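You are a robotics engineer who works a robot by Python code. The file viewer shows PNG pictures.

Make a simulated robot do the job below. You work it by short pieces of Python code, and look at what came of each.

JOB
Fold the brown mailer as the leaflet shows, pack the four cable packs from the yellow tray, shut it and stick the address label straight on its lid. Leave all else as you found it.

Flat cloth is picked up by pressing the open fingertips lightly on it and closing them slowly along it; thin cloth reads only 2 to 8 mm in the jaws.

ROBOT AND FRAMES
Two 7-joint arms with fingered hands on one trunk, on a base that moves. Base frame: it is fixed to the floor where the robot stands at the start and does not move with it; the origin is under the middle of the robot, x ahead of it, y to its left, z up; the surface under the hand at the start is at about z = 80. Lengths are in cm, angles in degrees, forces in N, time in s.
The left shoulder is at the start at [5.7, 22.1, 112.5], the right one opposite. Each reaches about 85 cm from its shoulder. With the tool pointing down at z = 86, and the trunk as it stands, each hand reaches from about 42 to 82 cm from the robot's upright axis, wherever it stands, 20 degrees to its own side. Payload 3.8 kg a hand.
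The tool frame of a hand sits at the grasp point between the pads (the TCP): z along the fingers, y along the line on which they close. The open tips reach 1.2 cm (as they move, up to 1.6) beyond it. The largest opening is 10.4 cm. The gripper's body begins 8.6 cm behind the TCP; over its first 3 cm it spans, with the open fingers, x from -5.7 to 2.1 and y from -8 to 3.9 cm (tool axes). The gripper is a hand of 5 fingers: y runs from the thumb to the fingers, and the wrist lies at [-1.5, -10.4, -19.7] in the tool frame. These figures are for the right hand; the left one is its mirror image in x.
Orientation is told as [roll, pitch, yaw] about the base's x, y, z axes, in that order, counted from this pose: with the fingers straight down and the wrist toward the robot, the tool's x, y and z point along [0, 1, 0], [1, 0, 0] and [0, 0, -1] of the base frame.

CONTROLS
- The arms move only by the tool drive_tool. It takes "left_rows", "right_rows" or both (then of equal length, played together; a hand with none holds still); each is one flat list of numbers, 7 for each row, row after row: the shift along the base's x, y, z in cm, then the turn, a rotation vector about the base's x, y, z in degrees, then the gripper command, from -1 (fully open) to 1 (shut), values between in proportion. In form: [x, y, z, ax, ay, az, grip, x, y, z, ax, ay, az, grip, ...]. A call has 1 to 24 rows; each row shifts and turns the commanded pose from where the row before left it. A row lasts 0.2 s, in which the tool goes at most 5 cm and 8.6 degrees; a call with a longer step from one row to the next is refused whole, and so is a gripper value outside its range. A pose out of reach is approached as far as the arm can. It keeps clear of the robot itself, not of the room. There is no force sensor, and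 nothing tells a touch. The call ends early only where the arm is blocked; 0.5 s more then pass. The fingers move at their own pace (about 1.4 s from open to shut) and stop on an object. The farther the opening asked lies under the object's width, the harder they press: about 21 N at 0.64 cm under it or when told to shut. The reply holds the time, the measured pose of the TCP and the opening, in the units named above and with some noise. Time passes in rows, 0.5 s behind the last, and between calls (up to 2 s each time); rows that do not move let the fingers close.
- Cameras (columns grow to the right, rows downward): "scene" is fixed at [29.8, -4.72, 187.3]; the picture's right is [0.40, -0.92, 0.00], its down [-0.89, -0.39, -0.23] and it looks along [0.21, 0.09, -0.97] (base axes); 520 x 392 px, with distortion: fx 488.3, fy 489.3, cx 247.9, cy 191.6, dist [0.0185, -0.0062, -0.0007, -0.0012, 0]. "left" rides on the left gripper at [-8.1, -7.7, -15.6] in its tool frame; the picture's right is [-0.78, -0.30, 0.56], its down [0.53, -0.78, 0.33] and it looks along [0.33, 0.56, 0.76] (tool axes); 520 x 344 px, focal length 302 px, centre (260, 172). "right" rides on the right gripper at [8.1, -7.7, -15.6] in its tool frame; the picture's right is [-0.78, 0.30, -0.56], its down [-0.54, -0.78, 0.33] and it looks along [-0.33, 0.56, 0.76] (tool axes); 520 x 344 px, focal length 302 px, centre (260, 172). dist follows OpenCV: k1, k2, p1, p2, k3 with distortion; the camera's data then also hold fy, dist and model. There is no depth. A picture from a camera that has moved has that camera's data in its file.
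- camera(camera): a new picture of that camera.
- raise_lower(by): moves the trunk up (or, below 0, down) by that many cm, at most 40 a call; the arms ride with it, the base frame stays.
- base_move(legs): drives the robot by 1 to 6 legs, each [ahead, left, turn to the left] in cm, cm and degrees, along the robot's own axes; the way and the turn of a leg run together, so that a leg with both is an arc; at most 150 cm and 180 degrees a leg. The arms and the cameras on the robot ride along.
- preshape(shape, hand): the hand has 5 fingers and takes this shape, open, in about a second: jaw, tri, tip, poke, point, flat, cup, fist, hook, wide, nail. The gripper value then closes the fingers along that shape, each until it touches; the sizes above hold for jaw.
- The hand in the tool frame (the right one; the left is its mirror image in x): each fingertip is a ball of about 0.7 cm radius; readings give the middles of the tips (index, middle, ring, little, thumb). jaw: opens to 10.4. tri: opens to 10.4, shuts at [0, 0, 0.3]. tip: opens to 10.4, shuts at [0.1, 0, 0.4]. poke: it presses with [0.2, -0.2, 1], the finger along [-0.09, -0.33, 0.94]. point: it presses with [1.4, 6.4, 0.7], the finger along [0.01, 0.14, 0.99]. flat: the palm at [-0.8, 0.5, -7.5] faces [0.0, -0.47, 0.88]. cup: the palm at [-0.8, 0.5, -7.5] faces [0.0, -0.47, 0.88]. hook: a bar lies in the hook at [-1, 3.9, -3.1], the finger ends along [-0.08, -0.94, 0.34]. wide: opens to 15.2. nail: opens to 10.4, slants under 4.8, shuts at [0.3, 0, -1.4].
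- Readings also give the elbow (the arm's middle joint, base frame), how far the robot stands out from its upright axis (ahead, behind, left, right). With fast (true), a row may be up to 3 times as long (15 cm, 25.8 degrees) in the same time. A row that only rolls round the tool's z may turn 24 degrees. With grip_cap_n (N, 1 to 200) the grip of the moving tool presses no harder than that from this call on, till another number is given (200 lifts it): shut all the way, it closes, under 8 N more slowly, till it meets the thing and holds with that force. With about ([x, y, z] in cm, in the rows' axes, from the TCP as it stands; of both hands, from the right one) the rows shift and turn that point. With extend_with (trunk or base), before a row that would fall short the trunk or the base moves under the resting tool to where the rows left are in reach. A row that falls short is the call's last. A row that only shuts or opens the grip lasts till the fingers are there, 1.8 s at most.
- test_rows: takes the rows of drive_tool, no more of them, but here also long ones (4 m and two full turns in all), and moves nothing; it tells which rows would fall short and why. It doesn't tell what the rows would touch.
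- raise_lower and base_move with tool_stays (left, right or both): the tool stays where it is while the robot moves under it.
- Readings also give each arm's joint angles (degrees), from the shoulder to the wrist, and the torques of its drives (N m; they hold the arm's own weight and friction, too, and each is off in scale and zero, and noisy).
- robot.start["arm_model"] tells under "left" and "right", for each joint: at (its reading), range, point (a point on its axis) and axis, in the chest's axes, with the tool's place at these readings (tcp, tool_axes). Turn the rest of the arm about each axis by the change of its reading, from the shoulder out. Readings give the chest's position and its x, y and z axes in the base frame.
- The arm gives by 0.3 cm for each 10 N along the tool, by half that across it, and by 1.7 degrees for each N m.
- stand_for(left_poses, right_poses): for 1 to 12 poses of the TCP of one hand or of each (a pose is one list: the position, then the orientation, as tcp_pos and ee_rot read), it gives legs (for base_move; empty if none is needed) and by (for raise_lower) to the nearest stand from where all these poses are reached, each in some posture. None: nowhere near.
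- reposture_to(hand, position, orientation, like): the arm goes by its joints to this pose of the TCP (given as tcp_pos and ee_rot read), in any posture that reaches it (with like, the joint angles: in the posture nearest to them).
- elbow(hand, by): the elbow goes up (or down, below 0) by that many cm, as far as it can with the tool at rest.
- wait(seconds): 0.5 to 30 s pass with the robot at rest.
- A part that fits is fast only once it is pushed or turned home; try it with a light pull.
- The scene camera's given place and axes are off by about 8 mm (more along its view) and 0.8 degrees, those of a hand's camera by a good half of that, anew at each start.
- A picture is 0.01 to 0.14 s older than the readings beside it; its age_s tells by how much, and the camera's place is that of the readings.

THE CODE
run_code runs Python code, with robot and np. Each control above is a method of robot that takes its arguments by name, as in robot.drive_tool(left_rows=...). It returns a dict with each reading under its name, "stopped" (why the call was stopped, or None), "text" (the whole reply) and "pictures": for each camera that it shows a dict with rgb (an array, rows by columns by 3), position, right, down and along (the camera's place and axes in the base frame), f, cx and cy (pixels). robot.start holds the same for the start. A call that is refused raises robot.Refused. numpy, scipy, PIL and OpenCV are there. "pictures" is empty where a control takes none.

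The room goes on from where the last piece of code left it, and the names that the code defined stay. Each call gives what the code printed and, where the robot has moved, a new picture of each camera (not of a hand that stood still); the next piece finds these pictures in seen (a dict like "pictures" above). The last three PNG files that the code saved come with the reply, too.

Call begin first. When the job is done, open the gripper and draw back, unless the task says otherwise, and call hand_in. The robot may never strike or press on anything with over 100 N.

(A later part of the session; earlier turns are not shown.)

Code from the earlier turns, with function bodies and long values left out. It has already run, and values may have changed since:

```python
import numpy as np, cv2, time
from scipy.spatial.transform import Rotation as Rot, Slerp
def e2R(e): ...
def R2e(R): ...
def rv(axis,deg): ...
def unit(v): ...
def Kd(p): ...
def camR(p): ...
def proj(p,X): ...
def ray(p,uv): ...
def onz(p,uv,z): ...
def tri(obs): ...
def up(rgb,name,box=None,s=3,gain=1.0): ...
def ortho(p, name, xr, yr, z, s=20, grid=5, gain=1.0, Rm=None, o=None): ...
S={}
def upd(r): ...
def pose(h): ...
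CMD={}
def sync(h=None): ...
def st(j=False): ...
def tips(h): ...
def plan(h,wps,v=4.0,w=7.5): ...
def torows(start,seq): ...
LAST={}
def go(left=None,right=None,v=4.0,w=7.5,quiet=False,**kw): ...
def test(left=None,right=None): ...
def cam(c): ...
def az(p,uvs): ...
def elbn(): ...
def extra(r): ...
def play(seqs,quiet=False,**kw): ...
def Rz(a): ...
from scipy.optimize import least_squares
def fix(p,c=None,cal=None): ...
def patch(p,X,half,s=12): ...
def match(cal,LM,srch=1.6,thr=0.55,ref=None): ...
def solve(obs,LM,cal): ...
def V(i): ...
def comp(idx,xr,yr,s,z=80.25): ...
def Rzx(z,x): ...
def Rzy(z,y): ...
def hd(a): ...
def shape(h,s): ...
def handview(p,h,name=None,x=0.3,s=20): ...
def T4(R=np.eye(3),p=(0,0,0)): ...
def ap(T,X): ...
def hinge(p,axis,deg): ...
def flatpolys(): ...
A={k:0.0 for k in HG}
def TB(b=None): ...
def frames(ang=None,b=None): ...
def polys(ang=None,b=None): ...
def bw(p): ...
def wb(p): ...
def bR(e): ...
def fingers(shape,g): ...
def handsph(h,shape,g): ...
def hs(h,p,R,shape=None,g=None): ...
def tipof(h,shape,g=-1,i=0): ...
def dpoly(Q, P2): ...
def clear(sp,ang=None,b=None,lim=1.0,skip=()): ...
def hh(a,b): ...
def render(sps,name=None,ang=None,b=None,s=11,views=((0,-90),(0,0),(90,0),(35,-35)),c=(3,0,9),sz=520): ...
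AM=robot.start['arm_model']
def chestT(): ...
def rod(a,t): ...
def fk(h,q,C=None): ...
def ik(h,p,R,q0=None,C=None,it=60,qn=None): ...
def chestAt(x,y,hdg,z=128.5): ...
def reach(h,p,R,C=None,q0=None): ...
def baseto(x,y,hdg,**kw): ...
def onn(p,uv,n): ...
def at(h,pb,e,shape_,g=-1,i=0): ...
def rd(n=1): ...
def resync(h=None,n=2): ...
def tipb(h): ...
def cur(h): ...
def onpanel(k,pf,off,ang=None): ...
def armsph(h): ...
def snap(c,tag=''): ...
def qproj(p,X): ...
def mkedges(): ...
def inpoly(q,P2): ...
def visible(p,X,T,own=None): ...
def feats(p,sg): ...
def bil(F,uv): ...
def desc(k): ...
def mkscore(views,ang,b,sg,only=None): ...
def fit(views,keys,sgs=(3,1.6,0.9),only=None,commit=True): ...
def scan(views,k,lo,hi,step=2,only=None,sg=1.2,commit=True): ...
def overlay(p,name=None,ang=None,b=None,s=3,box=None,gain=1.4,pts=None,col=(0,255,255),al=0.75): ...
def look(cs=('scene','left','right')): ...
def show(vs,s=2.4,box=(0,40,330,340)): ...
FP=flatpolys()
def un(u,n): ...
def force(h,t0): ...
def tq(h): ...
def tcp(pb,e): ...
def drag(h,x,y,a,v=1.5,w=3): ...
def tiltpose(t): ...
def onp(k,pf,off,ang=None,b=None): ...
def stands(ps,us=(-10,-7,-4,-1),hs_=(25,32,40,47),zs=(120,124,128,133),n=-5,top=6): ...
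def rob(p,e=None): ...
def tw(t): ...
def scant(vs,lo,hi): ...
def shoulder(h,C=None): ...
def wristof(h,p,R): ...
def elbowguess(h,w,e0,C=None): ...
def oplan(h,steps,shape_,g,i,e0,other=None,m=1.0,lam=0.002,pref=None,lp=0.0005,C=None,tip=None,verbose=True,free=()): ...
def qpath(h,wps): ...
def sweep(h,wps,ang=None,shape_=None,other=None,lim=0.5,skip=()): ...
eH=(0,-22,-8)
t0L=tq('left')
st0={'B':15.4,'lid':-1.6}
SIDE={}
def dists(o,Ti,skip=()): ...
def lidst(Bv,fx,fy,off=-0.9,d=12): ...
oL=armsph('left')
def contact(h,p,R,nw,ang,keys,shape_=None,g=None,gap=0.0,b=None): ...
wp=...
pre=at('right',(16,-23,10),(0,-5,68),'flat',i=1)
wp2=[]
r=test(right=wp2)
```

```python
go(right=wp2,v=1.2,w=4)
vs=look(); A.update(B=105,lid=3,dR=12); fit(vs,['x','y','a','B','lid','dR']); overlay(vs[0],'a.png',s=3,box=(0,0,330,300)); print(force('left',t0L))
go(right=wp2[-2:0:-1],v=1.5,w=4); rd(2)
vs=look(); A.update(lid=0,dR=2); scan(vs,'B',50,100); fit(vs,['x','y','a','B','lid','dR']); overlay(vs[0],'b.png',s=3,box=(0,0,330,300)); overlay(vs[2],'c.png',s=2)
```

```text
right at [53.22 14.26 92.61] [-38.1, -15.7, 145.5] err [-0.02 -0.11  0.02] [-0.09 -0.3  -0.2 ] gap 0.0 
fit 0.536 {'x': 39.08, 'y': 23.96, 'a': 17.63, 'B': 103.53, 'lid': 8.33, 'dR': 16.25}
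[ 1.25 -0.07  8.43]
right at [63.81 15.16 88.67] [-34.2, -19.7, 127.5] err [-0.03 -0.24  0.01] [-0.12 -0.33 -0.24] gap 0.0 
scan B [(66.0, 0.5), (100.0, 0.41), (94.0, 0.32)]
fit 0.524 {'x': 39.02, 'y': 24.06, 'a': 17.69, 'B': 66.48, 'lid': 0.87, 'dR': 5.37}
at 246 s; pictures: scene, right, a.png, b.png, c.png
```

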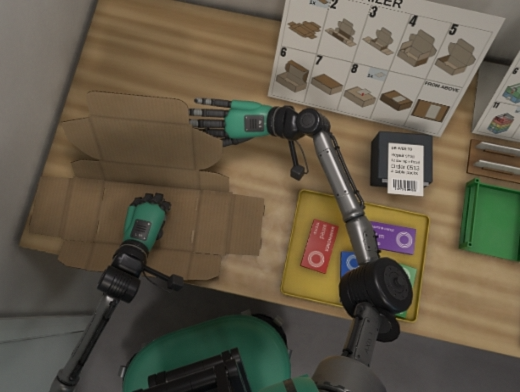

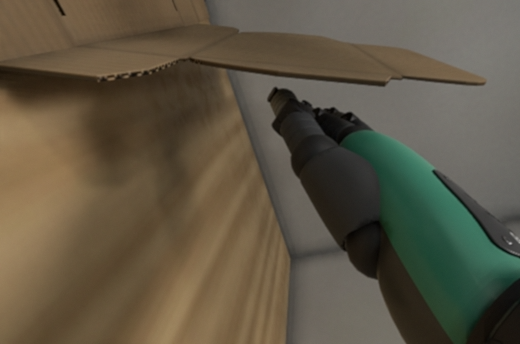

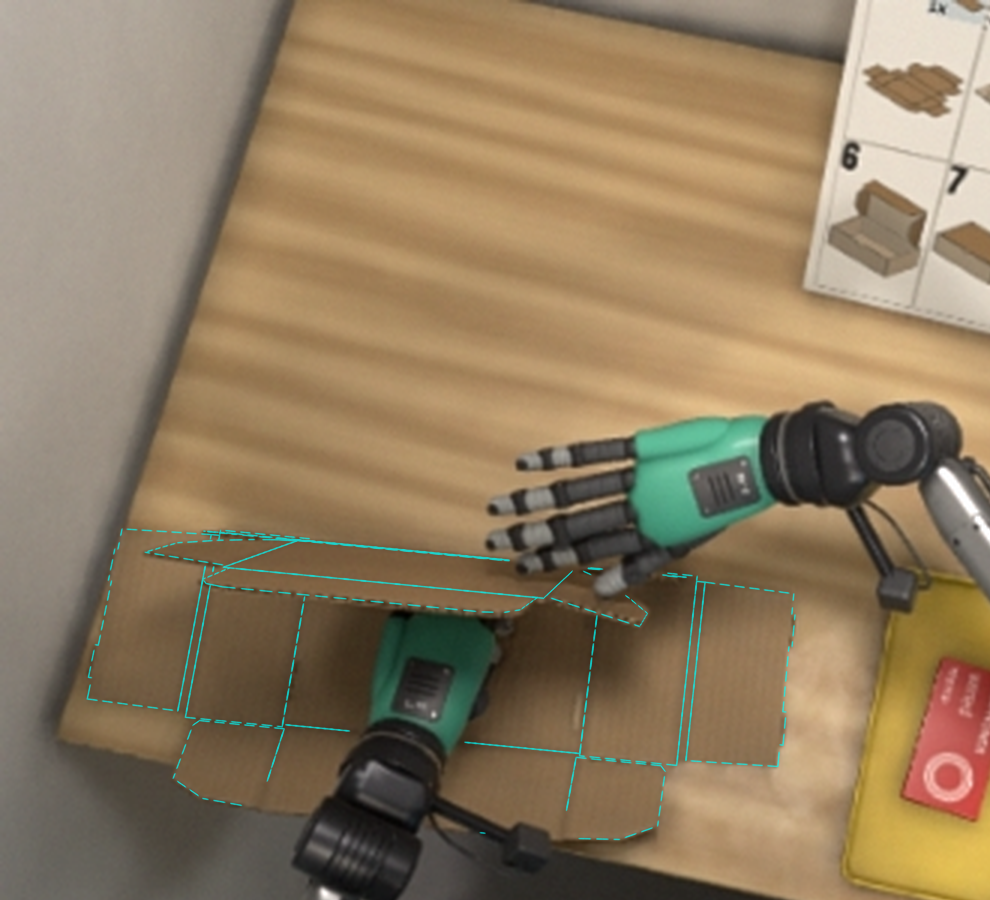

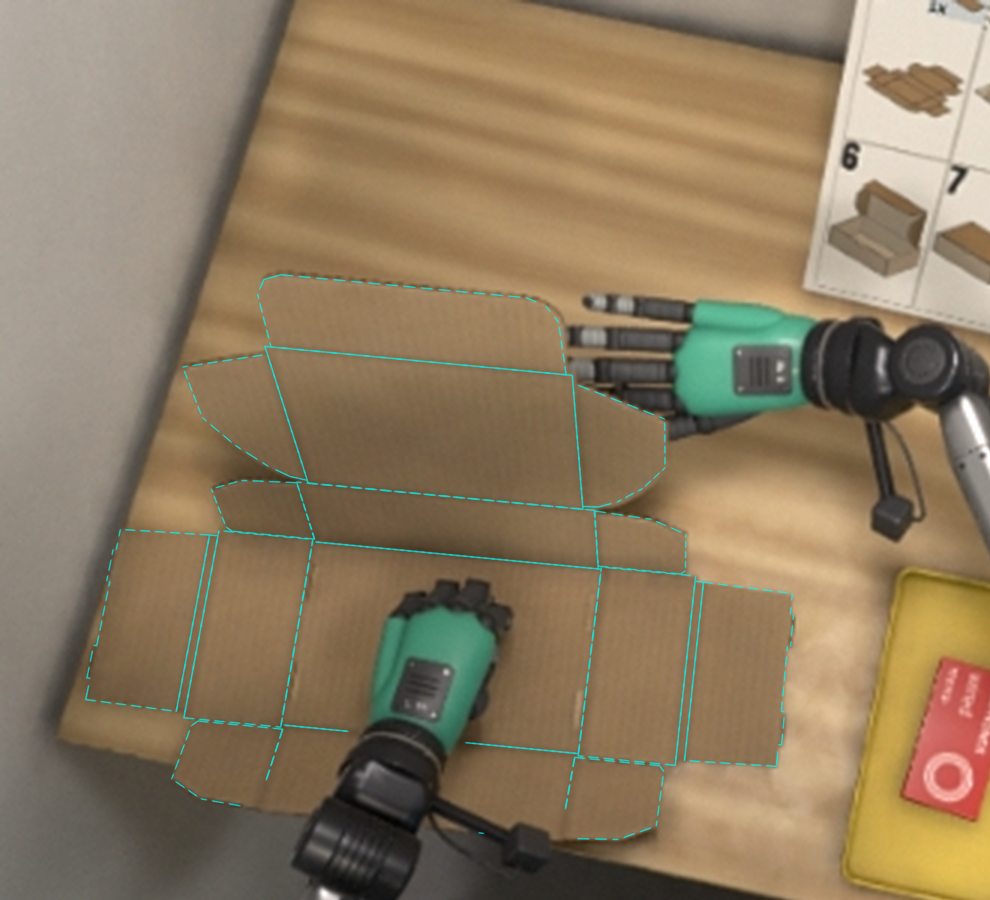

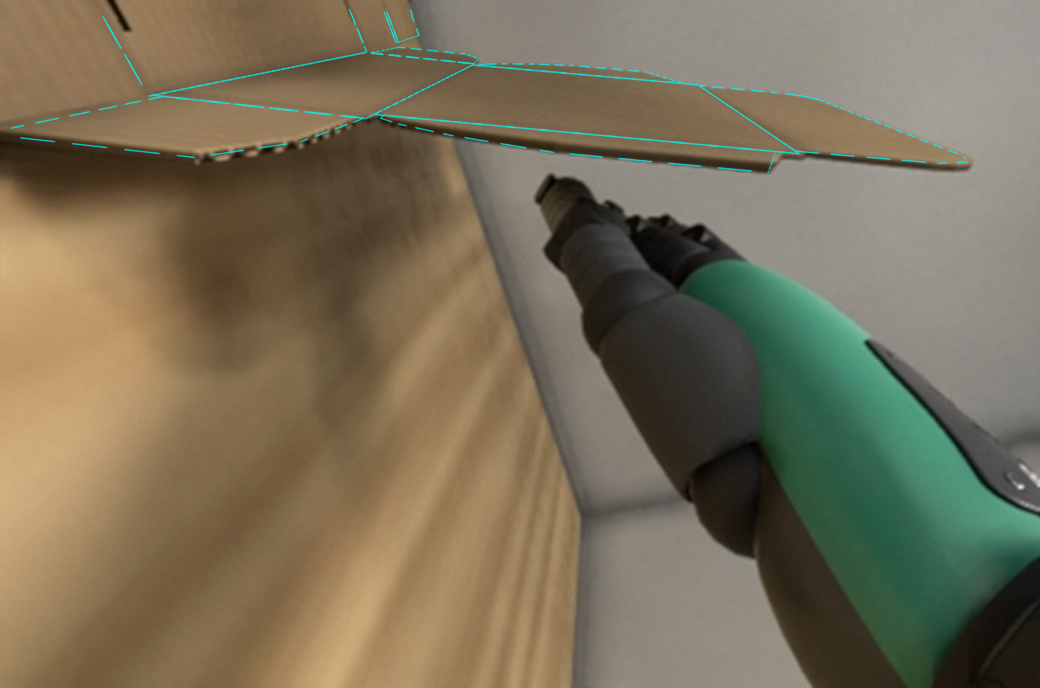

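```python
go(left=[tcp((0.5,-4,3),eH),tcp((-8,-4,8),eH)],v=2); shape('left','flat')
eF=(0,-2,-5)
go(left=at('left',(1.5,-4,4),eF,'flat',i=1),v=2); go(left=at('left',(1.5,-4,1.5),eF,'flat',i=1),v=1); t0L=tq('left')
for z in(0.8,0.3,-0.1):
    go(left=at('left',(1.5,-4,z),eF,'flat',i=1),v=0.4); print(z,force('left',t0L),tipb('left')[:,2])
oL=armsph('left')
wp3=[]
for B_,fy,e in((68,-6,(-36,-18,116)),(80,-6,(-38,-16,120)),(90,-6,(-38,-16,124)),(100,-6,(-38,-16,126)),(108,-6,(-38,-14,128)),(116,-6,(-36,-12,130)),(122,-6,(-34,-10,132)),(128,-6,(-32,-8,134)),(133,-6,(-30,-8,134))):
    an={'B':B_,'lid':8 if B_>85 else 2,'dR':16}; pb=onp('lid',(23.5,fy),-0.9,an); p,R=at('right',pb,e,'flat',i=1); nw=frames(an)['lid'][:3,2]
    p,inf=contact('right',p,R,nw,an,['lid','dR','eBR','B']); wp3.append((p,R)); print(B_,inf,clear(hs('right',p,R),an),clear(cur('left'),an,lim=2,skip=('base',)),hh(hs('right',p,R),oL))
qpath('right',wp3); r=test(right=wp3)
```

```text
left at [32.42 17.84 88.13] [0.0, -22.0, 9.7] err [-0.19  0.03  0.05] [-0.    0.    0.01] gap 0.64 elbn 24.1
left at [31.45 17.37 81.7 ] [-0.2, -1.9, 12.7] err [-0.13  0.08 -0.12] [-0.22  0.05  0.  ] gap 0.0 elbn 22.4
left at [31.5  17.42 79.29] [-0.2, -1.9, 12.7] err [-0.08  0.13 -0.03] [-0.22  0.05  0.  ] gap 0.0 elbn 22.1
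left at [31.57 17.28 78.57] [-0.2, -2.0, 12.7] err [-0.01 -0.01 -0.05] [-0.19 -0.04  0.  ] gap 0.0 elbn 22.0
0.8 [-0.1   0.24  0.25] [1.25 0.79 1.27 2.38 3.38]
left at [31.55 17.3  78.21] [-0.2, -2.3, 12.7] err [-0.03  0.01  0.09] [-0.13 -0.34 -0.  ] gap 0.0 elbn 22.1
0.3 [0.13 0.21 2.79] [0.94 0.78 0.96 2.05 3.12]
left at [31.58 17.13 77.99] [0.0, -2.9, 12.7] err [ 0.   -0.16  0.27] [ 0.2  -0.88  0.01] gap 0.0 elbn 21.9
-0.1 [2.04 1.11 5.26] [0.9  0.67 0.83 1.93 2.9 ]
68 ('dR', 'index2', np.float64(-1.6), array([ 23. , -10.1])) {'lid': ('index2', 0.0), 'dR': ('index2', -0.0)} {'table': ('middle3', -0.7)} ('thumb3', 'index2', 16.1)
80 ('dR', 'thumb3', np.float64(-1.6), array([ 20.8, -12.8])) {'lid': ('index2', 0.09), 'dR': ('thumb3', -0.01)} {'table': ('middle3', -0.7)} ('thumb3', 'index2', 15.25)
90 ('dR', 'thumb3', np.float64(-1.7), array([ 21.5, -13. ])) {'lid': ('index3', 0.21), 'dR': ('thumb3', -0.03)} {'table': ('middle3', -0.7)} ('index3', 'index1', 13.99)
100 ('dR', 'thumb3', np.float64(-1.75), array([ 21.9, -13. ])) {'lid': ('index3', 0.18), 'dR': ('thumb3', -0.03)} {'table': ('middle3', -0.7)} ('index3', 'index1', 12.41)
108 ('dR', 'thumb3', np.float64(-1.55), array([ 22.3, -13.2])) {'lid': ('index3', -0.01), 'dR': ('thumb3', -0.05)} {'table': ('middle3', -0.7)} ('index3', 'index1', 10.78)
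116 ('lid', 'index3', np.float64(-1.45), array([23.3, -8.1])) {'lid': ('index3', -0.03), 'dR': ('thumb3', 0.2)} {'table': ('middle3', -0.7)} ('index3', 'index1', 9.09)
122 ('lid', 'index3', np.float64(-1.35), array([23.5, -8.2])) {'lid': ('index3', -0.0), 'dR': ('thumb3', 0.54)} {'table': ('middle3', -0.7)} ('index3', 'palm', 7.7)
128 ('lid', 'index3', np.float64(-1.2), array([23.7, -8.3])) {'lid': ('index3', -0.0), 'dR': ('thumb3', 0.86)} {'table': ('middle3', -0.7)} ('index3', 'palm', 6.23)
133 ('lid', 'index3', np.float64(-1.1), array([23.8, -8.3])) {'lid': ('index3', -0.03), 'dR': ('thumb3', 0.93)} {'tuck': ('wrist', 0.43), 'table': ('middle3', -0.7)} ('index3', 'palm', 4.99)
right qmin [  33.   41.  -40.   63.  107.  -62. -115.    0.  -38.] qmax [  45.   55.  -33.   98.  115.  -58. -104.    0.  -31.]
every row is in reach
right fingertips at the last pose, as now bent (base frame): [[37.4, 14.8, 91.7], [37.3, 17.1, 92.8], [39.0, 18.1, 94.2], [42.2, 18.0, 95.6], [38.8, 9.7, 92.0]]
at 254 s; pictures: scene, left
```

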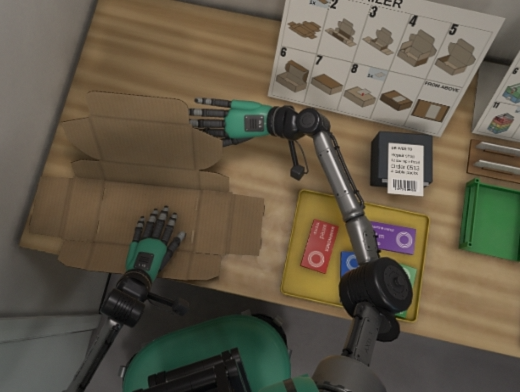

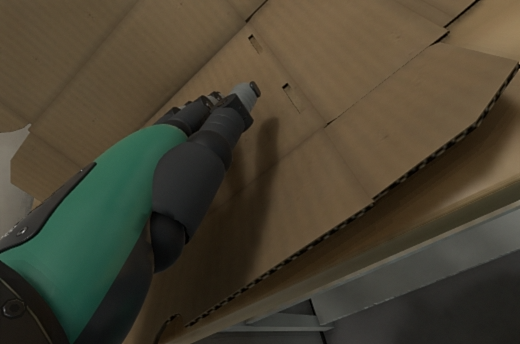

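```python
go(right=wp3[:-1],v=1.2,w=4)
vs=look(); A.update(B=127,lid=8,dR=10); fit(vs,['x','y','a','B','lid','dR']); overlay(vs[0],'a.png',s=3,box=(0,40,330,340)); print(force('left',t0L))
rd(3)
go(right=wp3[-3::-1],v=1.5,w=4); rd(2)
vs=look(); A.update(lid=1,dR=4); scan(vs,'B',70,110); fit(vs,['x','y','a','B','lid','dR']); overlay(vs[0],'b.png',s=3,box=(0,40,330,340))
upd(robot.wait(seconds=15)); vs=look(); fit(vs,['B','lid','dR'],sgs=(1.6,0.9))
```

```text
right at [47.44 12.66 90.15] [-31.9, -7.7, 151.1] err [-0.07 -0.11  0.02] [-0.23 -0.22 -0.58] gap 9.6 
fit 0.494 {'x': 38.9, 'y': 24.02, 'a': 17.1, 'B': 129.18, 'lid': 5.32, 'dR': 9.15}
[5.   1.44 7.54]
right at [62.18 16.14 89.3 ] [-36.0, -17.8, 133.4] err [ 0.08 -0.15 -0.02] [-0.14 -0.14 -0.29] gap 9.6 
scan B [(102.0, 0.53), (94.0, 0.52), (80.0, 0.34)]
fit 0.489 {'x': 38.94, 'y': 23.96, 'a': 17.24, 'B': 96.9, 'lid': 8.96, 'dR': 5.57}
fit 0.476 {'B': 94.01, 'lid': 12.79, 'dR': 7.92}
at 280 s; pictures: scene, right, a.png, b.png
```

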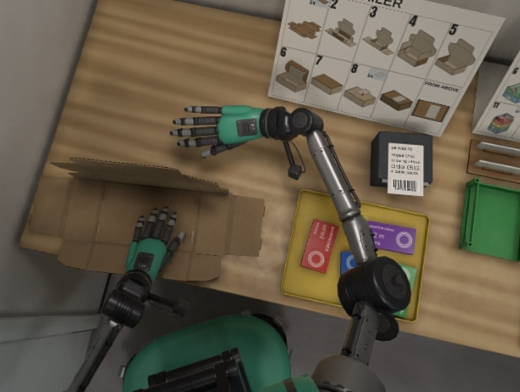

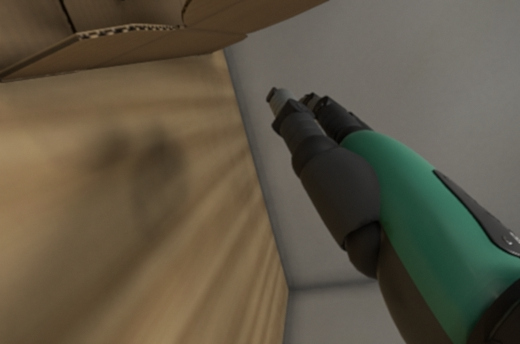

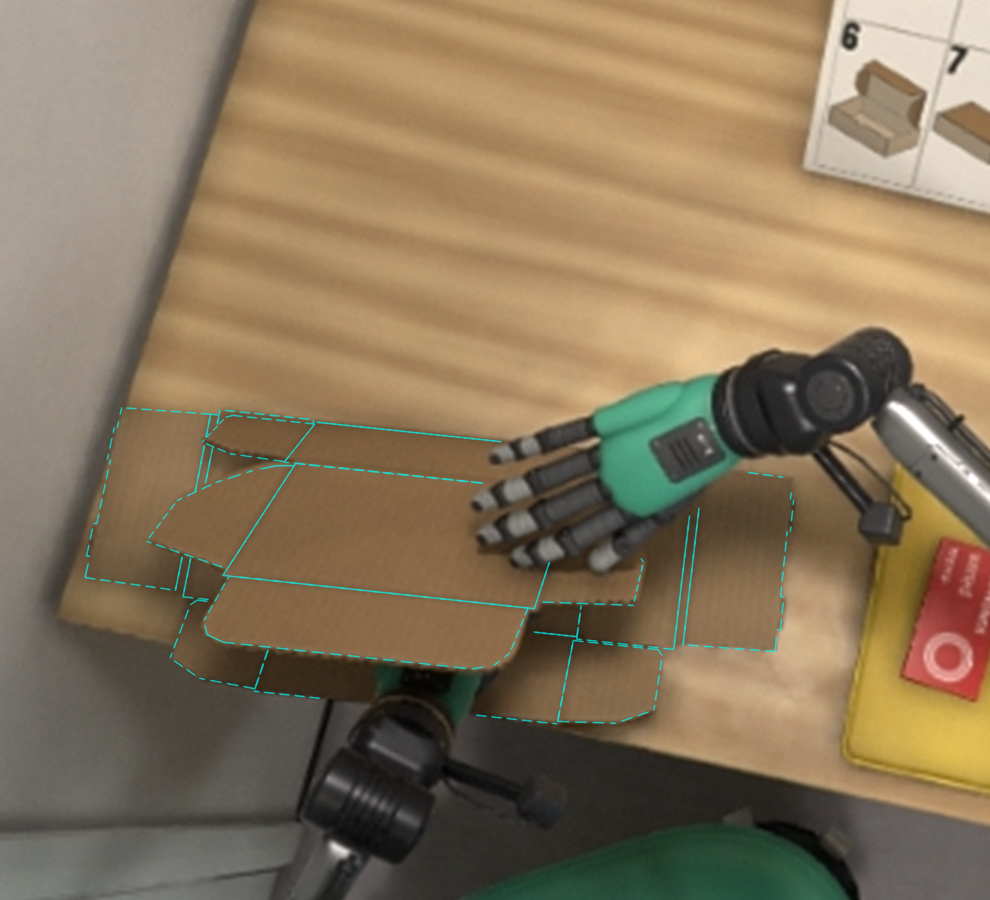

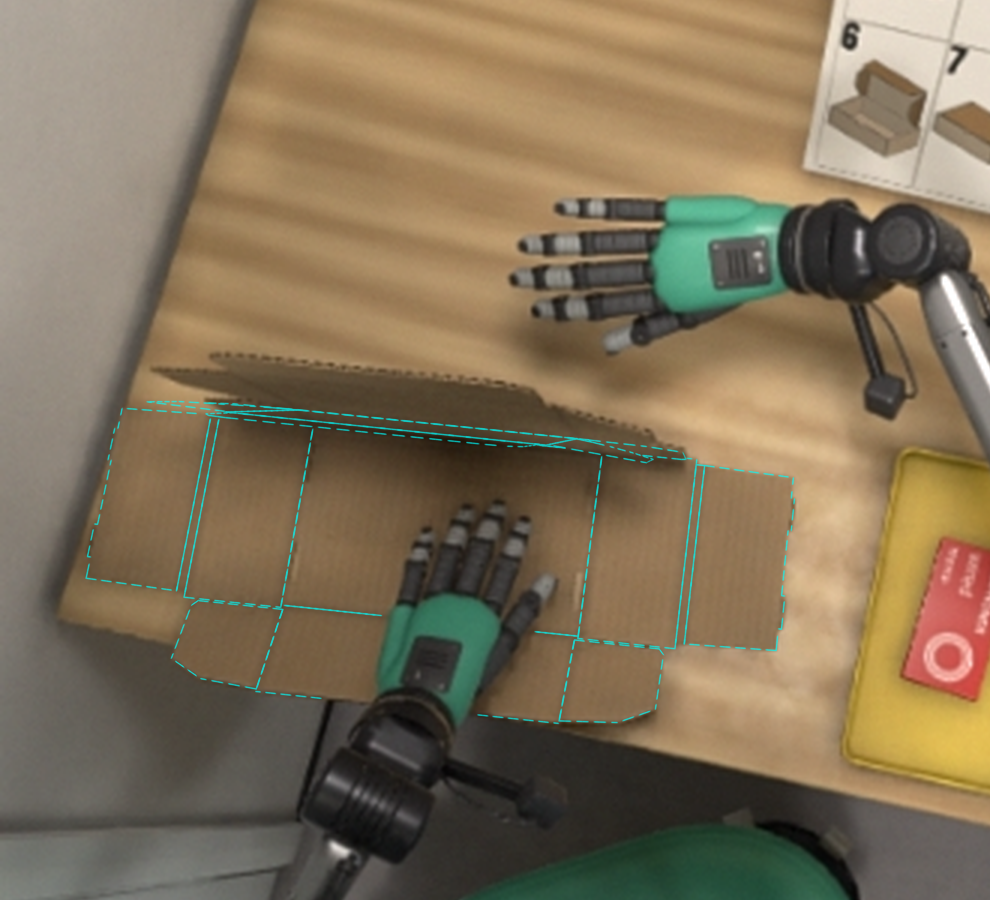

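```python
SIDE.clear(); A.update(B=93,lid=1,dR=4)
go(right=[at('right',(16,-22,18),(-20,-10,100),'flat',i=1),at('right',(-2,-24,17),(0,0,65),'flat',i=1)],v=3)
go(left=[at('left',(1,-4,3),eF,'flat',i=1),at('left',(-12,0,12),eF,'flat',i=1)],v=2.5)
shape('right','jaw'); go(right=tcp((-6,-24,14),(0,-10,60))+(0.85,)); resync()
vs=look(); fit(vs,['x','y','a','B','lid','dR','F'],sgs=(1.6,0.9)); show(vs)
w=oplan('right',[((0.8,-3,1.0),{'F':131})],'jaw',0.85,1,(0,0,75),m=0.6,tip=(0,0,0.4),pref=(0,0,75),lp=0.003); print(clear(hs('right',*w[0],'jaw',0.85),{'F':131},lim=2))
```

```text
right at [41.77 -9.86 94.92] [-0.2, 0.0, 82.1] err [ 0.17  0.1  -0.27] [-0.03 -0.2  -0.14] gap 9.6 
NOTE ['left hand out of reach, approached as far as the arm can: row 8 (row 8: joint 4 at its end (1 is at the shoulder); short by 0.5 cm and 0.0 degrees)']
STOPPED None
left err [ 2.18  0.09 -1.54]
left at [19.54 17.17 88.28] [-0.1, -2.2, 12.2] err [0. 0. 0.] [0. 0. 0.] gap 0.0 elbn 26.5
right at [40.52 -0.73 94.13] [0.2, -9.8, 77.1] err [0.2  0.01 0.05] [-0.15  0.24 -0.1 ] gap 2.49 
fit 0.506 {'x': 38.96, 'y': 24.08, 'a': 17.36, 'B': 95.33, 'lid': 1.02, 'dR': 5.3, 'F': 22.89}
0 [ 0.8 -3.   1. ] [-8. -0. 79.] c 0.40 worst thumb1-F 0.38 d 45 flex 16 other 99.0
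{'base': ('index3', -0.06), 'F': ('thumb1', 0.38), 'B': ('little1', 0.75), 'lid': ('palm', 0.45), 'tuck': ('wrist', 1.93), 'dR': ('wrist', 1.37), 'table': ('index3', 0.22)}
at 289 s; pictures: scene, right, left, a.png, b.png, c.png
```

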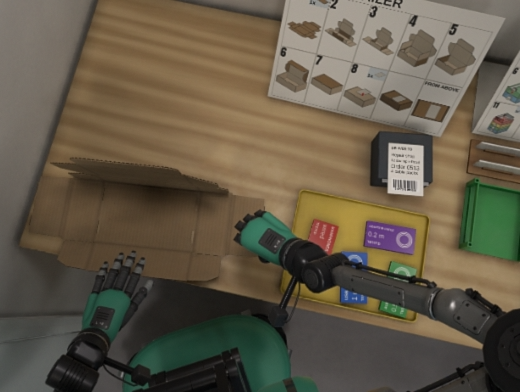

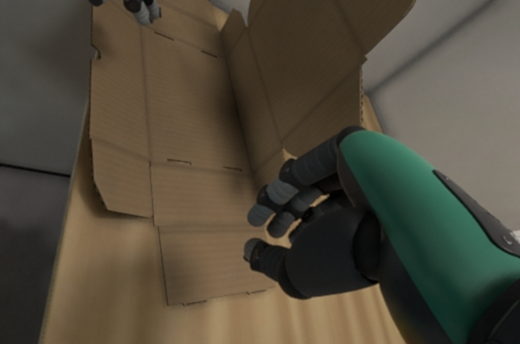

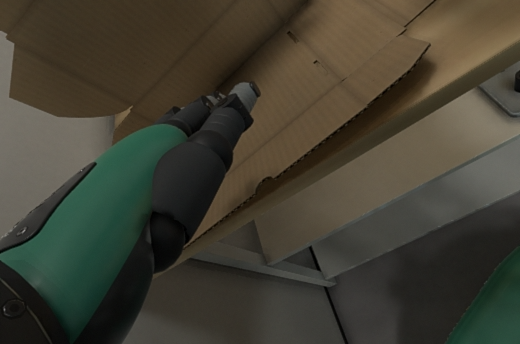

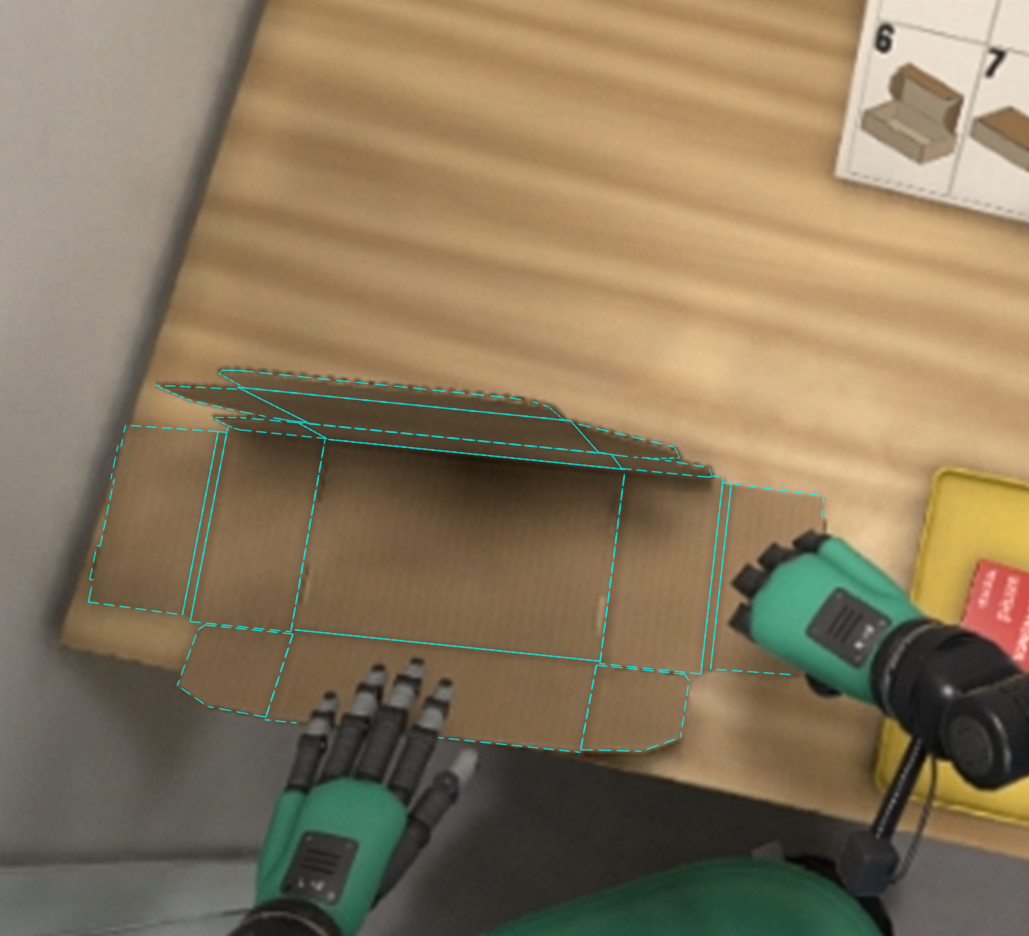

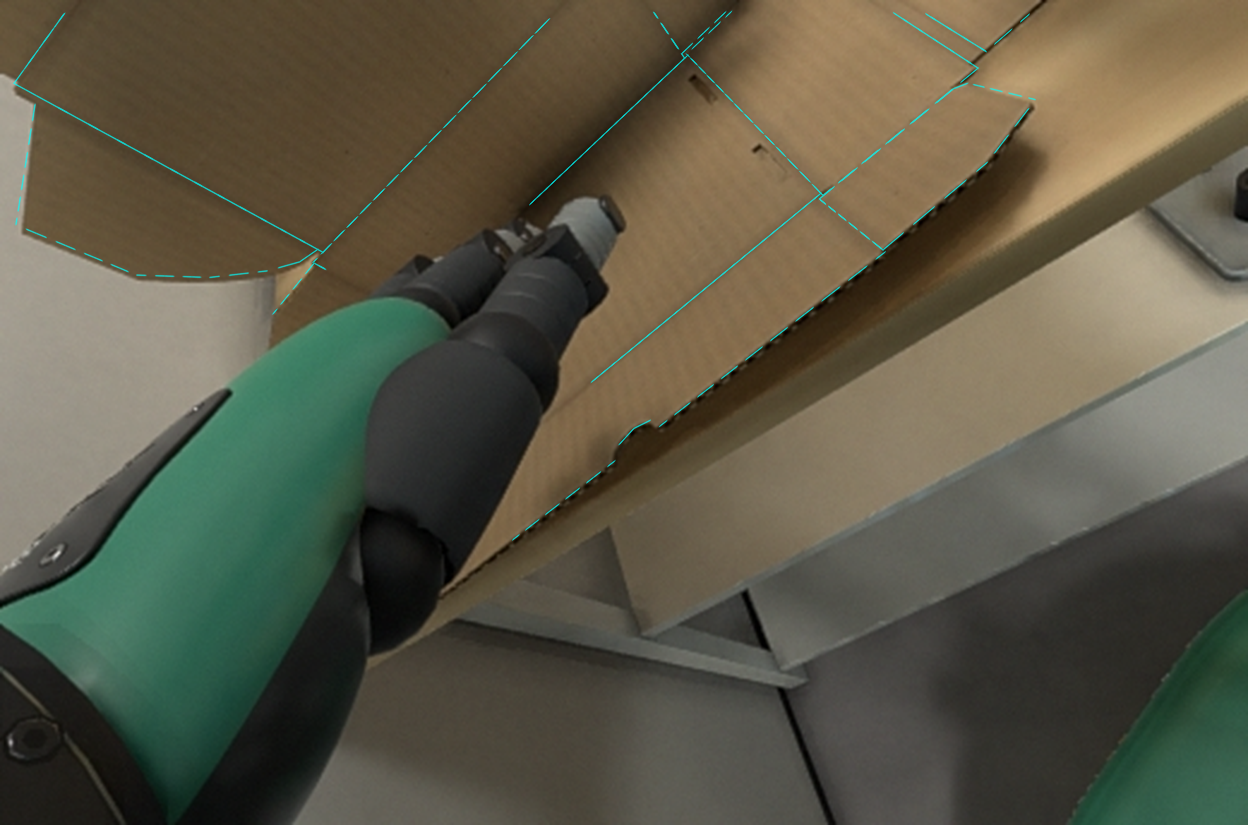

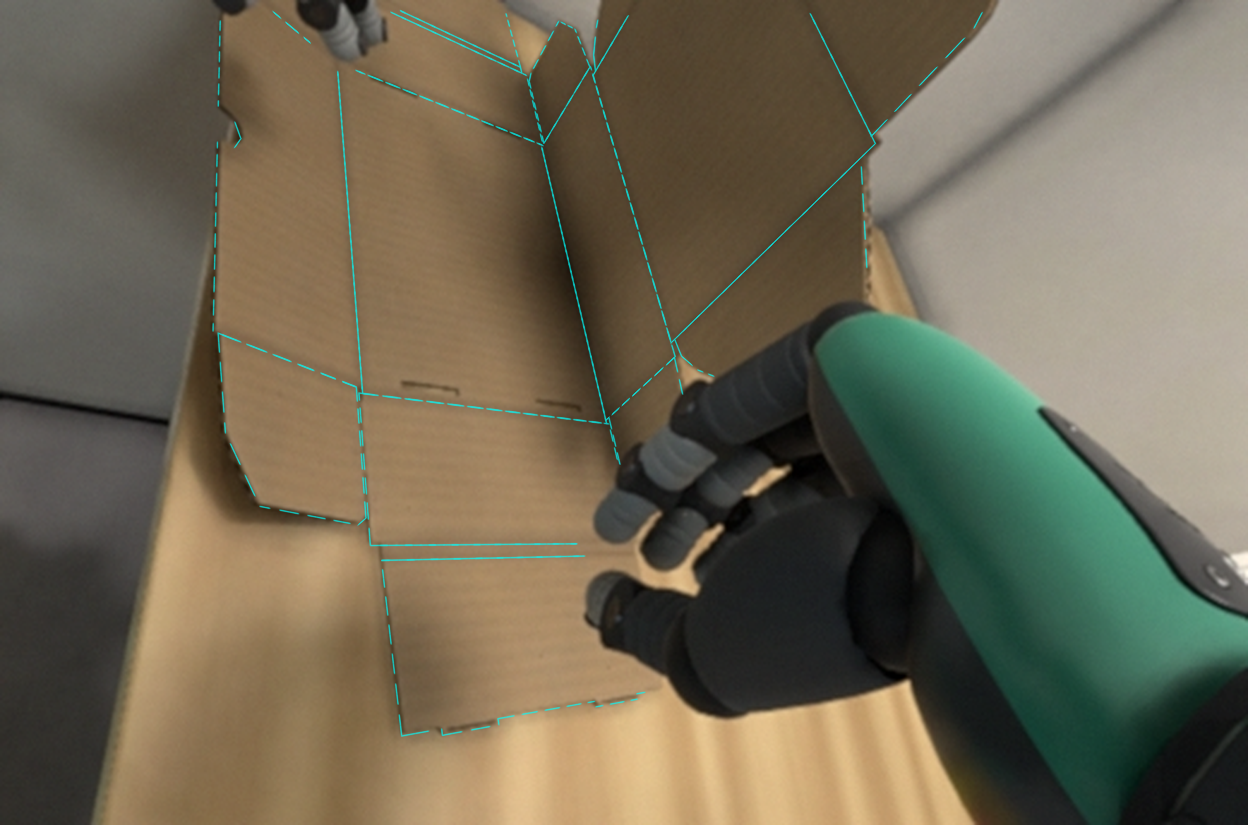

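```python
r=upd(robot.raise_lower(by=7)); sync(); print(extra(r))
rb=un(-7,-5); baseto(rb[0],rb[1],39.8); resync(); st(1)
eH=(-6,0,78)
pre=[tcp((-1,-14,10),eH),tcp((0.3,-3,5),eH)]; sweep('right',pre+[tcp((0.3,-3,1.6),eH)],other=armsph('left'))
def fst(a_,y=2,r=-12.9,e=None):
    return at('left',onp('F',(r,y),-0.85,{'F':a_}),e or (0,np.interp(a_,[25,60,130],[-5,2,18]),-5),'flat',i=1)
for a_ in(25,60,90,110,128):
    p,R=fst(a_,y=2.3); print(a_,reach('left',p,R),clear(hs('left',p,R),{'F':a_}),hh(hs('left',p,R),hs('right',*tcp((0.3,-3,1.1),eH))))
print(reach('left',*at('left',(-17,2.3,1.2),(0,-5,-5),'flat',i=1)))
```

```text
[]
[] None [-6.32, -6.31, 40.2] elbn 25.2
left [14.18, 16.58, 95.3] [-0.1, -2.1, 12.3] gap 0.0 flat elb [-26.76, 20.38, 101.58]
   q [-4.1, 26.8, -36.7, 141.3, 5.4, -81.9, 20.6] tq [3.29, -0.13, 2.22, 6.37, -0.37, 1.07, -0.19]
right [34.98, -1.41, 101.08] [0.0, -9.6, 77.2] gap 0.79 jaw elb [29.91, -31.43, 146.9]
   q [-18.3, 137.2, -18.6, 140.3, 121.9, 18.2, -18.7] tq [8.67, 5.68, 4.27, 0.13, 0.14, 0.83, 0.15]
t 293.4 stopped None base [-6.29, -6.31, 40.2] chest [-7.94, -7.66, 128.49]
sweep right {'lid': ('palm', 0.17, 30), 'base': ('index3', 0.16, 34), 'table': ('index3', 0.44, 34)}
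25 e 0.0 q [ -9.  27. -38. 114.   0. -48.  21.] elb [-29.  19. 102.] n 24 {'F': ('middle2', -0.59)} ('middle3', 'index2', 11.54)
60 e 0.0 q [ -1.  24. -38. 117.   7. -66.  18.] elb [-25.  20. 101.] n 25 {'F': ('middle3', 0.01)} ('thumb3', 'cam', 8.87)
90 e 0.0 q [  9.  18. -38. 112.  12. -79.  15.] elb [-19.  21. 101.] n 25 {'F': ('middle3', 0.01)} ('middle3', 'index1', 6.33)
110 e 0.0 q [ 15.  14. -38. 106.  14. -85.  14.] elb [-16.  22. 101.] n 24 {'F': ('middle3', 0.01)} ('middle3', 'index1', 4.41)
128 e 0.0 q [ 20.  10. -38.  99.  16. -88.  13.] elb [-12.  22. 102.] n 24 {'F': ('middle3', 0.01)} ('middle3', 'index1', 2.94)
e 0.0 q [-16.  32. -37. 119.  -4. -45.  24.] elb [-32.  19. 103.] n 25
at 293 s; pictures: scene, right, left
```

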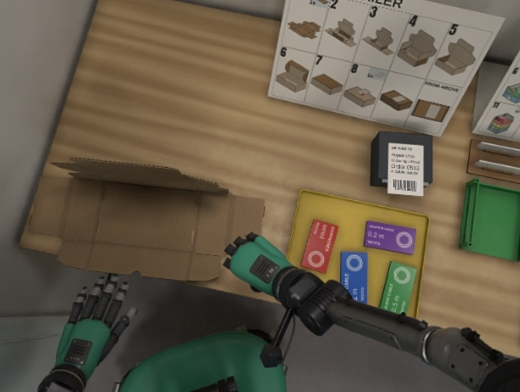

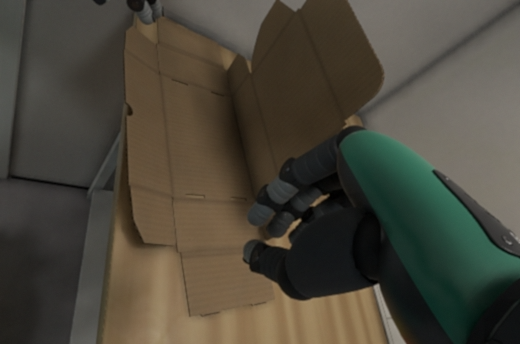

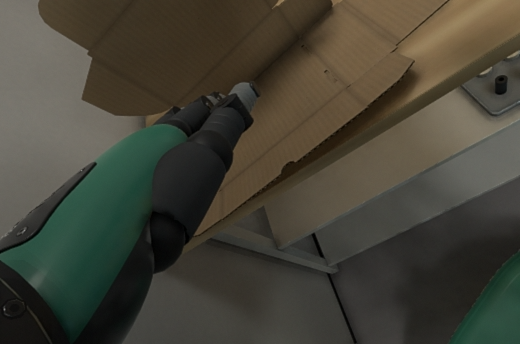

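```python
go(right=(CMD['right'][0]+hd(40)*5,bR((0,0,60))))
st(1)
for i in range(3):
    if S['right_elbow'][2]<117: break
    r=upd(robot.elbow(hand='right',by=float(max(-25,112-S['right_elbow'][2])))); print(extra(r),S['right_elbow'],S['right_joint angles'])
```

```text
right at [ 38.92   2.02 100.99] [0.3, 0.1, 77.2] err [ 0.12  0.21 -0.1 ] [-0.03  0.31 -0.16] gap 0.79 
left [14.25, 16.57, 95.3] [-0.1, -2.0, 12.2] gap 0.0 flat elb [-26.76, 20.38, 101.58]
   q [-4.1, 26.8, -36.7, 141.3, 5.4, -81.9, 20.6] tq [3.28, -0.02, 2.36, 6.28, -0.24, 1.06, -0.22]
right [38.92, 2.02, 100.99] [0.3, 0.1, 77.2] gap 0.79 jaw elb [31.65, -27.39, 147.17]
   q [-26.7, 141.1, -3.0, 128.2, 130.2, 2.1, -15.7] tq [11.53, 3.79, 4.67, -1.17, 0.1, 0.75, 0.12]
t 294.2 stopped None base [-6.29, -6.3, 40.2] chest [-7.91, -7.68, 128.63]
['right hand out of reach, approached as far as the arm can: row 1'] [31.37, -27.94, 147.01] [-26.6, 141.0, -3.2, 128.3, 130.1, 2.3, -15.8]
['right hand out of reach, approached as far as the arm can: row 1'] [31.37, -27.94, 147.01] [-26.6, 141.0, -3.2, 128.3, 130.1, 2.3, -15.8]
['right hand out of reach, approached as far as the arm can: row 1'] [31.37, -27.94, 147.01] [-26.6, 141.0, -3.2, 128.3, 130.1, 2.3, -15.8]
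at 296 s; pictures: scene, right
```

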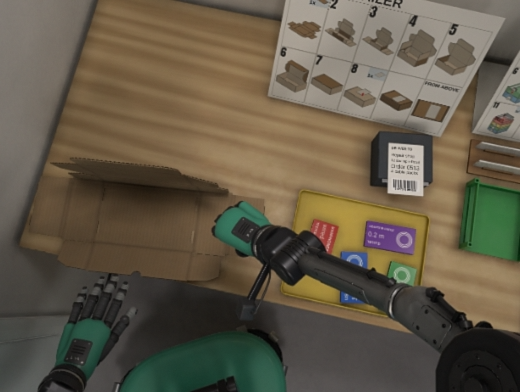

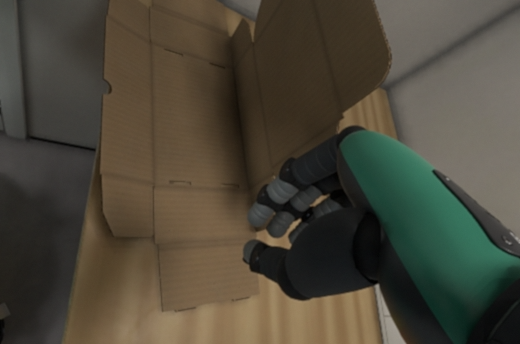

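```python
QR=[48.8,44.9,-49.9,101.6,54.2,-65.3,13.8]
go(right=((40,-14,108),(0,0,60))); st(1)
def repost(h,p,e,like):
    r=upd(robot.reposture_to(hand=h,position=[float(x) for x in p],orientation=[float(x) for x in e],like=[float(x) for x in like])); print(extra(r),r['stopped']); resync(h); st(1)
repost('right',(42,-14,108),(0,0,60),QR)
```

```text
right at [ 39.67 -14.11 108.01] [0.3, -0.4, 60.0] err [-0.33 -0.11  0.01] [0.5  0.06 0.  ] gap 0.79 
left [14.21, 16.55, 95.34] [0.0, -2.0, 12.2] gap 0.0 flat elb [-26.86, 20.75, 101.55]
   q [-4.2, 26.9, -36.7, 141.3, 5.5, -81.9, 20.6] tq [3.5, -0.36, 1.99, 6.52, -0.44, 1.01, -0.17]
right [39.67, -14.11, 108.01] [0.3, -0.4, 60.0] gap 0.79 jaw elb [17.24, -43.45, 146.95]
   q [29.6, 137.3, -51.0, 141.0, 128.1, -15.9, -23.0] tq [3.32, 6.95, 5.48, -1.47, 0.37, 0.6, 0.19]
t 297.1 stopped None base [-6.3, -6.31, 40.2] chest [-7.82, -7.67, 128.68]
[] None
left [14.31, 16.57, 95.4] [0.0, -1.9, 12.2] gap 0.0 flat elb [-26.86, 20.75, 101.55]
   q [-4.2, 26.9, -36.7, 141.3, 5.4, -81.9, 20.6] tq [3.27, -0.16, 2.26, 6.2, -0.34, 1.04, -0.19]
right [42.06, -13.9, 107.95] [0.0, 0.1, 60.0] gap 0.79 jaw elb [18.89, -47.43, 140.14]
   q [45.9, 125.0, -58.8, 136.3, 106.2, -30.2, -7.2] tq [3.37, 6.61, 6.78, -0.4, 0.24, 0.69, 0.15]
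t 299.8 stopped None base [-6.29, -6.31, 40.2] chest [-7.93, -7.7, 128.72]
at 300 s; pictures: scene, right
```

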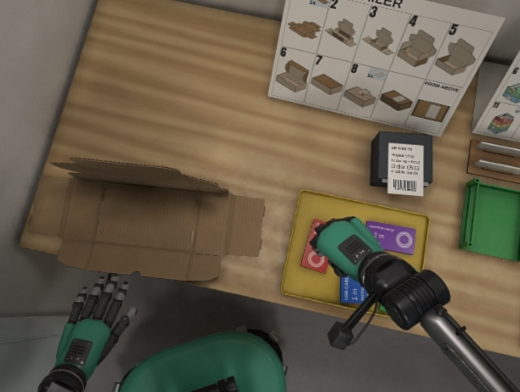

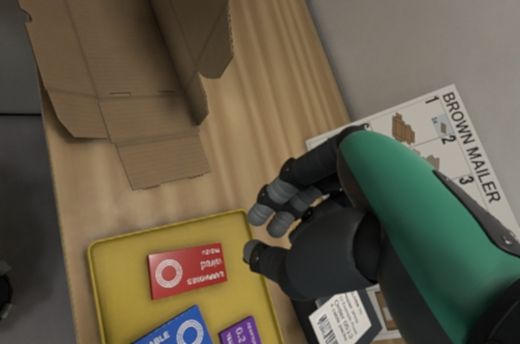

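```python
go(right=((48,-6,103),(0,0,60)))
for i in range(4):
    if S['right_elbow'][2]<114: break
    r=upd(robot.elbow(hand='right',by=float(max(-20,110-S['right_elbow'][2])))); print(extra(r),S['right_elbow'],S['right_joint angles'])
resync('right'); st(1)
```

```text
right at [ 48.01  -5.94 103.18] [0.0, 0.3, 60.0] err [0.01 0.06 0.18] [-0.26  0.15  0.  ] gap 0.79 
['right hand out of reach, approached as far as the arm can: row 1'] [27.66, -44.27, 123.8] [141.3, 100.5, -145.8, 121.7, 75.5, -51.9, 6.9]
['right hand out of reach, approached as far as the arm can: row 1'] [27.66, -44.27, 123.8] [141.3, 100.5, -145.7, 121.6, 75.5, -51.8, 6.9]
['right hand out of reach, approached as far as the arm can: row 1'] [27.66, -44.27, 123.8] [141.2, 100.5, -145.7, 121.6, 75.5, -51.8, 6.9]
['right hand out of reach, approached as far as the arm can: row 1'] [27.66, -44.27, 123.8] [141.2, 100.5, -145.7, 121.6, 75.5, -51.8, 6.9]
left [14.31, 16.57, 95.4] [-0.2, -2.0, 12.1] gap 0.0 flat elb [-26.96, 20.35, 101.58]
   q [-4.1, 26.9, -36.7, 141.3, 5.4, -81.9, 20.6] tq [3.36, -0.13, 2.19, 6.26, -0.35, 1.08, -0.19]
right [48.06, -6.25, 103.14] [-0.1, 0.0, 60.1] gap 0.79 jaw elb [27.66, -44.27, 123.8]
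   q [141.2, 100.5, -145.7, 121.6, 75.5, -51.8, 6.9] tq [7.53, -8.87, 8.29, 2.53, 0.11, 0.69, 0.17]
t 306.3 stopped None base [-6.29, -6.31, 40.2] chest [-7.73, -7.65, 128.52]
at 306 s; pictures: scene, right
```

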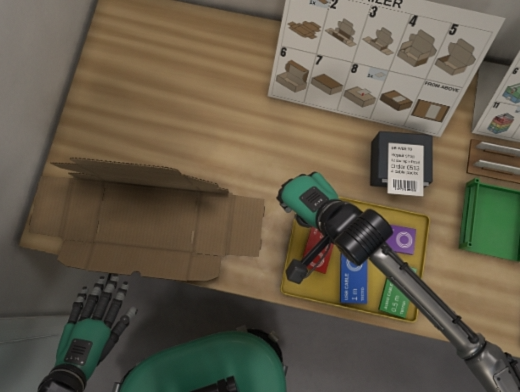

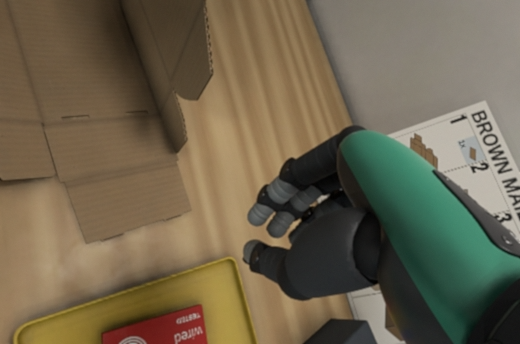

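```python
pt=np.array([50,-6,106.]); q,e,pts=ik('right',pt,e2R((0,0,60)),[45,25,-45,95,45,-65,10]); print(q,e,pts[3])
repost('right',pt,(0,0,60),q)
```

```text
[ 12.32 102.72 -22.09 117.97  92.55 -37.62   5.74] 0.01160731301856206 [ 29.37 -42.88 134.19]
[] None
left [14.31, 16.57, 95.4] [-0.1, -2.0, 12.1] gap 0.0 flat elb [-27.17, 20.36, 101.66]
   q [-4.3, 27.0, -36.8, 141.1, 5.4, -81.6, 20.7] tq [3.22, -0.22, 2.17, 6.25, -0.35, 1.05, -0.2]
right [50.09, -5.96, 105.95] [-0.2, -0.1, 60.0] gap 0.79 jaw elb [29.48, -43.21, 133.77]
   q [14.2, 101.2, -23.6, 117.6, 91.2, -38.6, 5.6] tq [8.38, 10.11, 8.34, 0.37, 0.17, 0.7, 0.16]
t 311.7 stopped None base [-6.29, -6.31, 40.2] chest [-7.87, -7.69, 128.62]
at 312 s; pictures: scene, right
```

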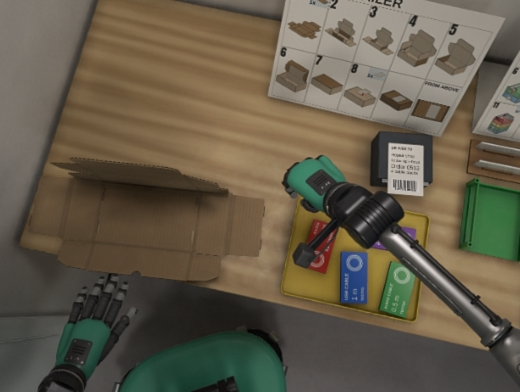

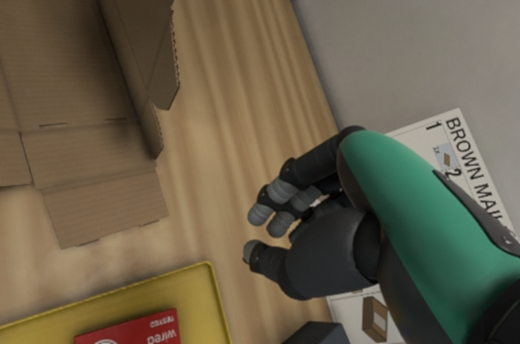

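```python
def ikelb(h,p,R,ed,q0=None,C=None):
    """ed: wished direction of the elbow from the shoulder (robot frame)"""
    rg=np.array(AM[h]['range']); Cc=chestT() if C is None else C; w=wristof(h,np.array(p,float),R); e,_=elbowguess(h,w,shoulder(h,C)+Cc[:3,:3]@unit(ed)*29,C)
    def res(q):
        p1,R1,pts,_=fk(h,q,C); u_,_,v_=np.linalg.svd(R@R1.T); return np.r_[p-p1,20*Rot.from_matrix(u_@v_).as_rotvec(),0.05*(pts[3]-e)]
    s=least_squares(res,[30,25,-35,95,30,-65,10] if q0 is None else q0,bounds=(rg[:,0]+2,rg[:,1]-2)); return s.x,np.linalg.norm(s.fun[:6]),fk(h,s.x,C)[2][3]
q,e,el=ikelb('right',pt,e2R((0,0,60)),(0.3,-0.55,-0.8)); print(q,e,el)
repost('right',pt,(0,0,60),q)
```

```text
[ 11.45  30.08  21.36 117.61  47.75 -99.24 -16.95] 0.0002924554128859127 [ 24.77 -29.46 104.64]
[] None
left [14.31, 16.57, 95.4] [-0.1, -2.0, 12.1] gap 0.0 flat elb [-26.6, 20.31, 101.67]
   q [-4.2, 27.0, -36.8, 141.2, 5.4, -81.7, 20.7] tq [3.35, -0.27, 2.21, 6.29, -0.35, 1.01, -0.19]
right [50.13, -5.94, 105.93] [0.0, -0.1, 60.2] gap 0.79 jaw elb [26.88, -38.23, 112.04]
   q [0.7, 53.4, 16.3, 117.6, 64.3, -80.5, -5.0] tq [8.53, 9.37, 6.95, 4.8, 0.25, 0.72, 0.15]
t 314.8 stopped None base [-6.29, -6.31, 40.2] chest [-7.84, -7.64, 128.65]
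at 315 s; pictures: scene
```

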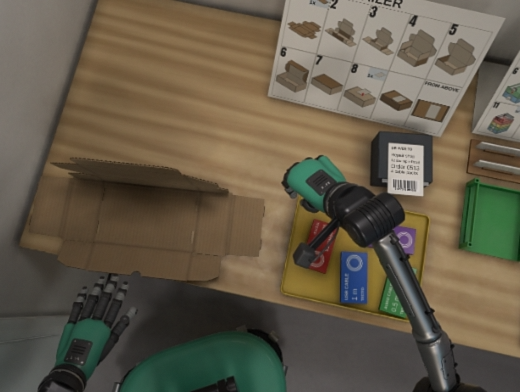

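```python
def press(h,pb,e,F=9,z0=1.9,dz=0.25,zmin=0.3):
    go(**{h:tcp((pb[0],pb[1],z0),e)},v=1.2,quiet=True); t0=tq(h); z=z0
    while z>zmin:
        z-=dz; go(**{h:tcp((pb[0],pb[1],z),e)},quiet=True); f=force(h,t0)
        if f[2]>F or not LAST['ok']: break
    print('press',h,'z %.2f'%z,f,'tips z',tipb(h)[:,2]); return t0
eH=(-4,0,76)
wps=[tcp((-4,-22,16),(0,0,65)),tcp((-1.2,-13,9),eH),tcp((-0.2,-3,4),eH)]; sweep('right',wps,other=armsph('left'))
go(right=wps,v=3); t0R=press('right',(0,-3),eH,F=8)
go(left=[at('left',(-17,2.3,6),(0,-5,-5),'flat',i=1),at('left',(-17,2.3,1.3),(0,-5,-5),'flat',i=1),at('left',(-12.9,2.3,1.2),(0,-5,-5),'flat',i=1)],v=2); t0L=tq('left')
go(left=[fst(a_,2.3) for a_ in range(25,91,8)]+[fst(92,2.3)],v=1.0)
print('L',force('left',t0L),'R',force('right',t0R))
vs=look(); A['F']=88; fit(vs,['x','y','a','F','B']); show(vs)
```

```text
sweep right {'lid': ('palm', 0.45, 39)}
right at [39.42 20.98 83.89] [-3.9, 0.2, 93.2] err [-0.25 -0.18 -0.19] [-0.21  0.09 -0.16] gap 0.79 
press right z 0.90 [-2.62 -1.92 10.12] tips z [1.17 1.32 1.76 3.18 1.34]
left at [15.85 19.07 78.58] [-0.2, -5.1, 12.0] err [-0.14 -0.03  0.11] [-0.17 -0.14 -0.38] gap 0.0 elbn 24.2
left at [20.48 20.36 85.89] [0.0, 9.6, 12.3] err [-0.07 -0.2  -0.02] [-0.06  0.28 -0.06] gap 0.0 elbn 24.4
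L [-4.77 -0.98 -3.02] R [2.39 1.16 9.5 ]
fit 0.534 {'x': 39.14, 'y': 24.23, 'a': 15.95, 'F': 90.0, 'B': 93.93}
at 329 s; pictures: scene, right, left, a.png, b.png, c.png
```

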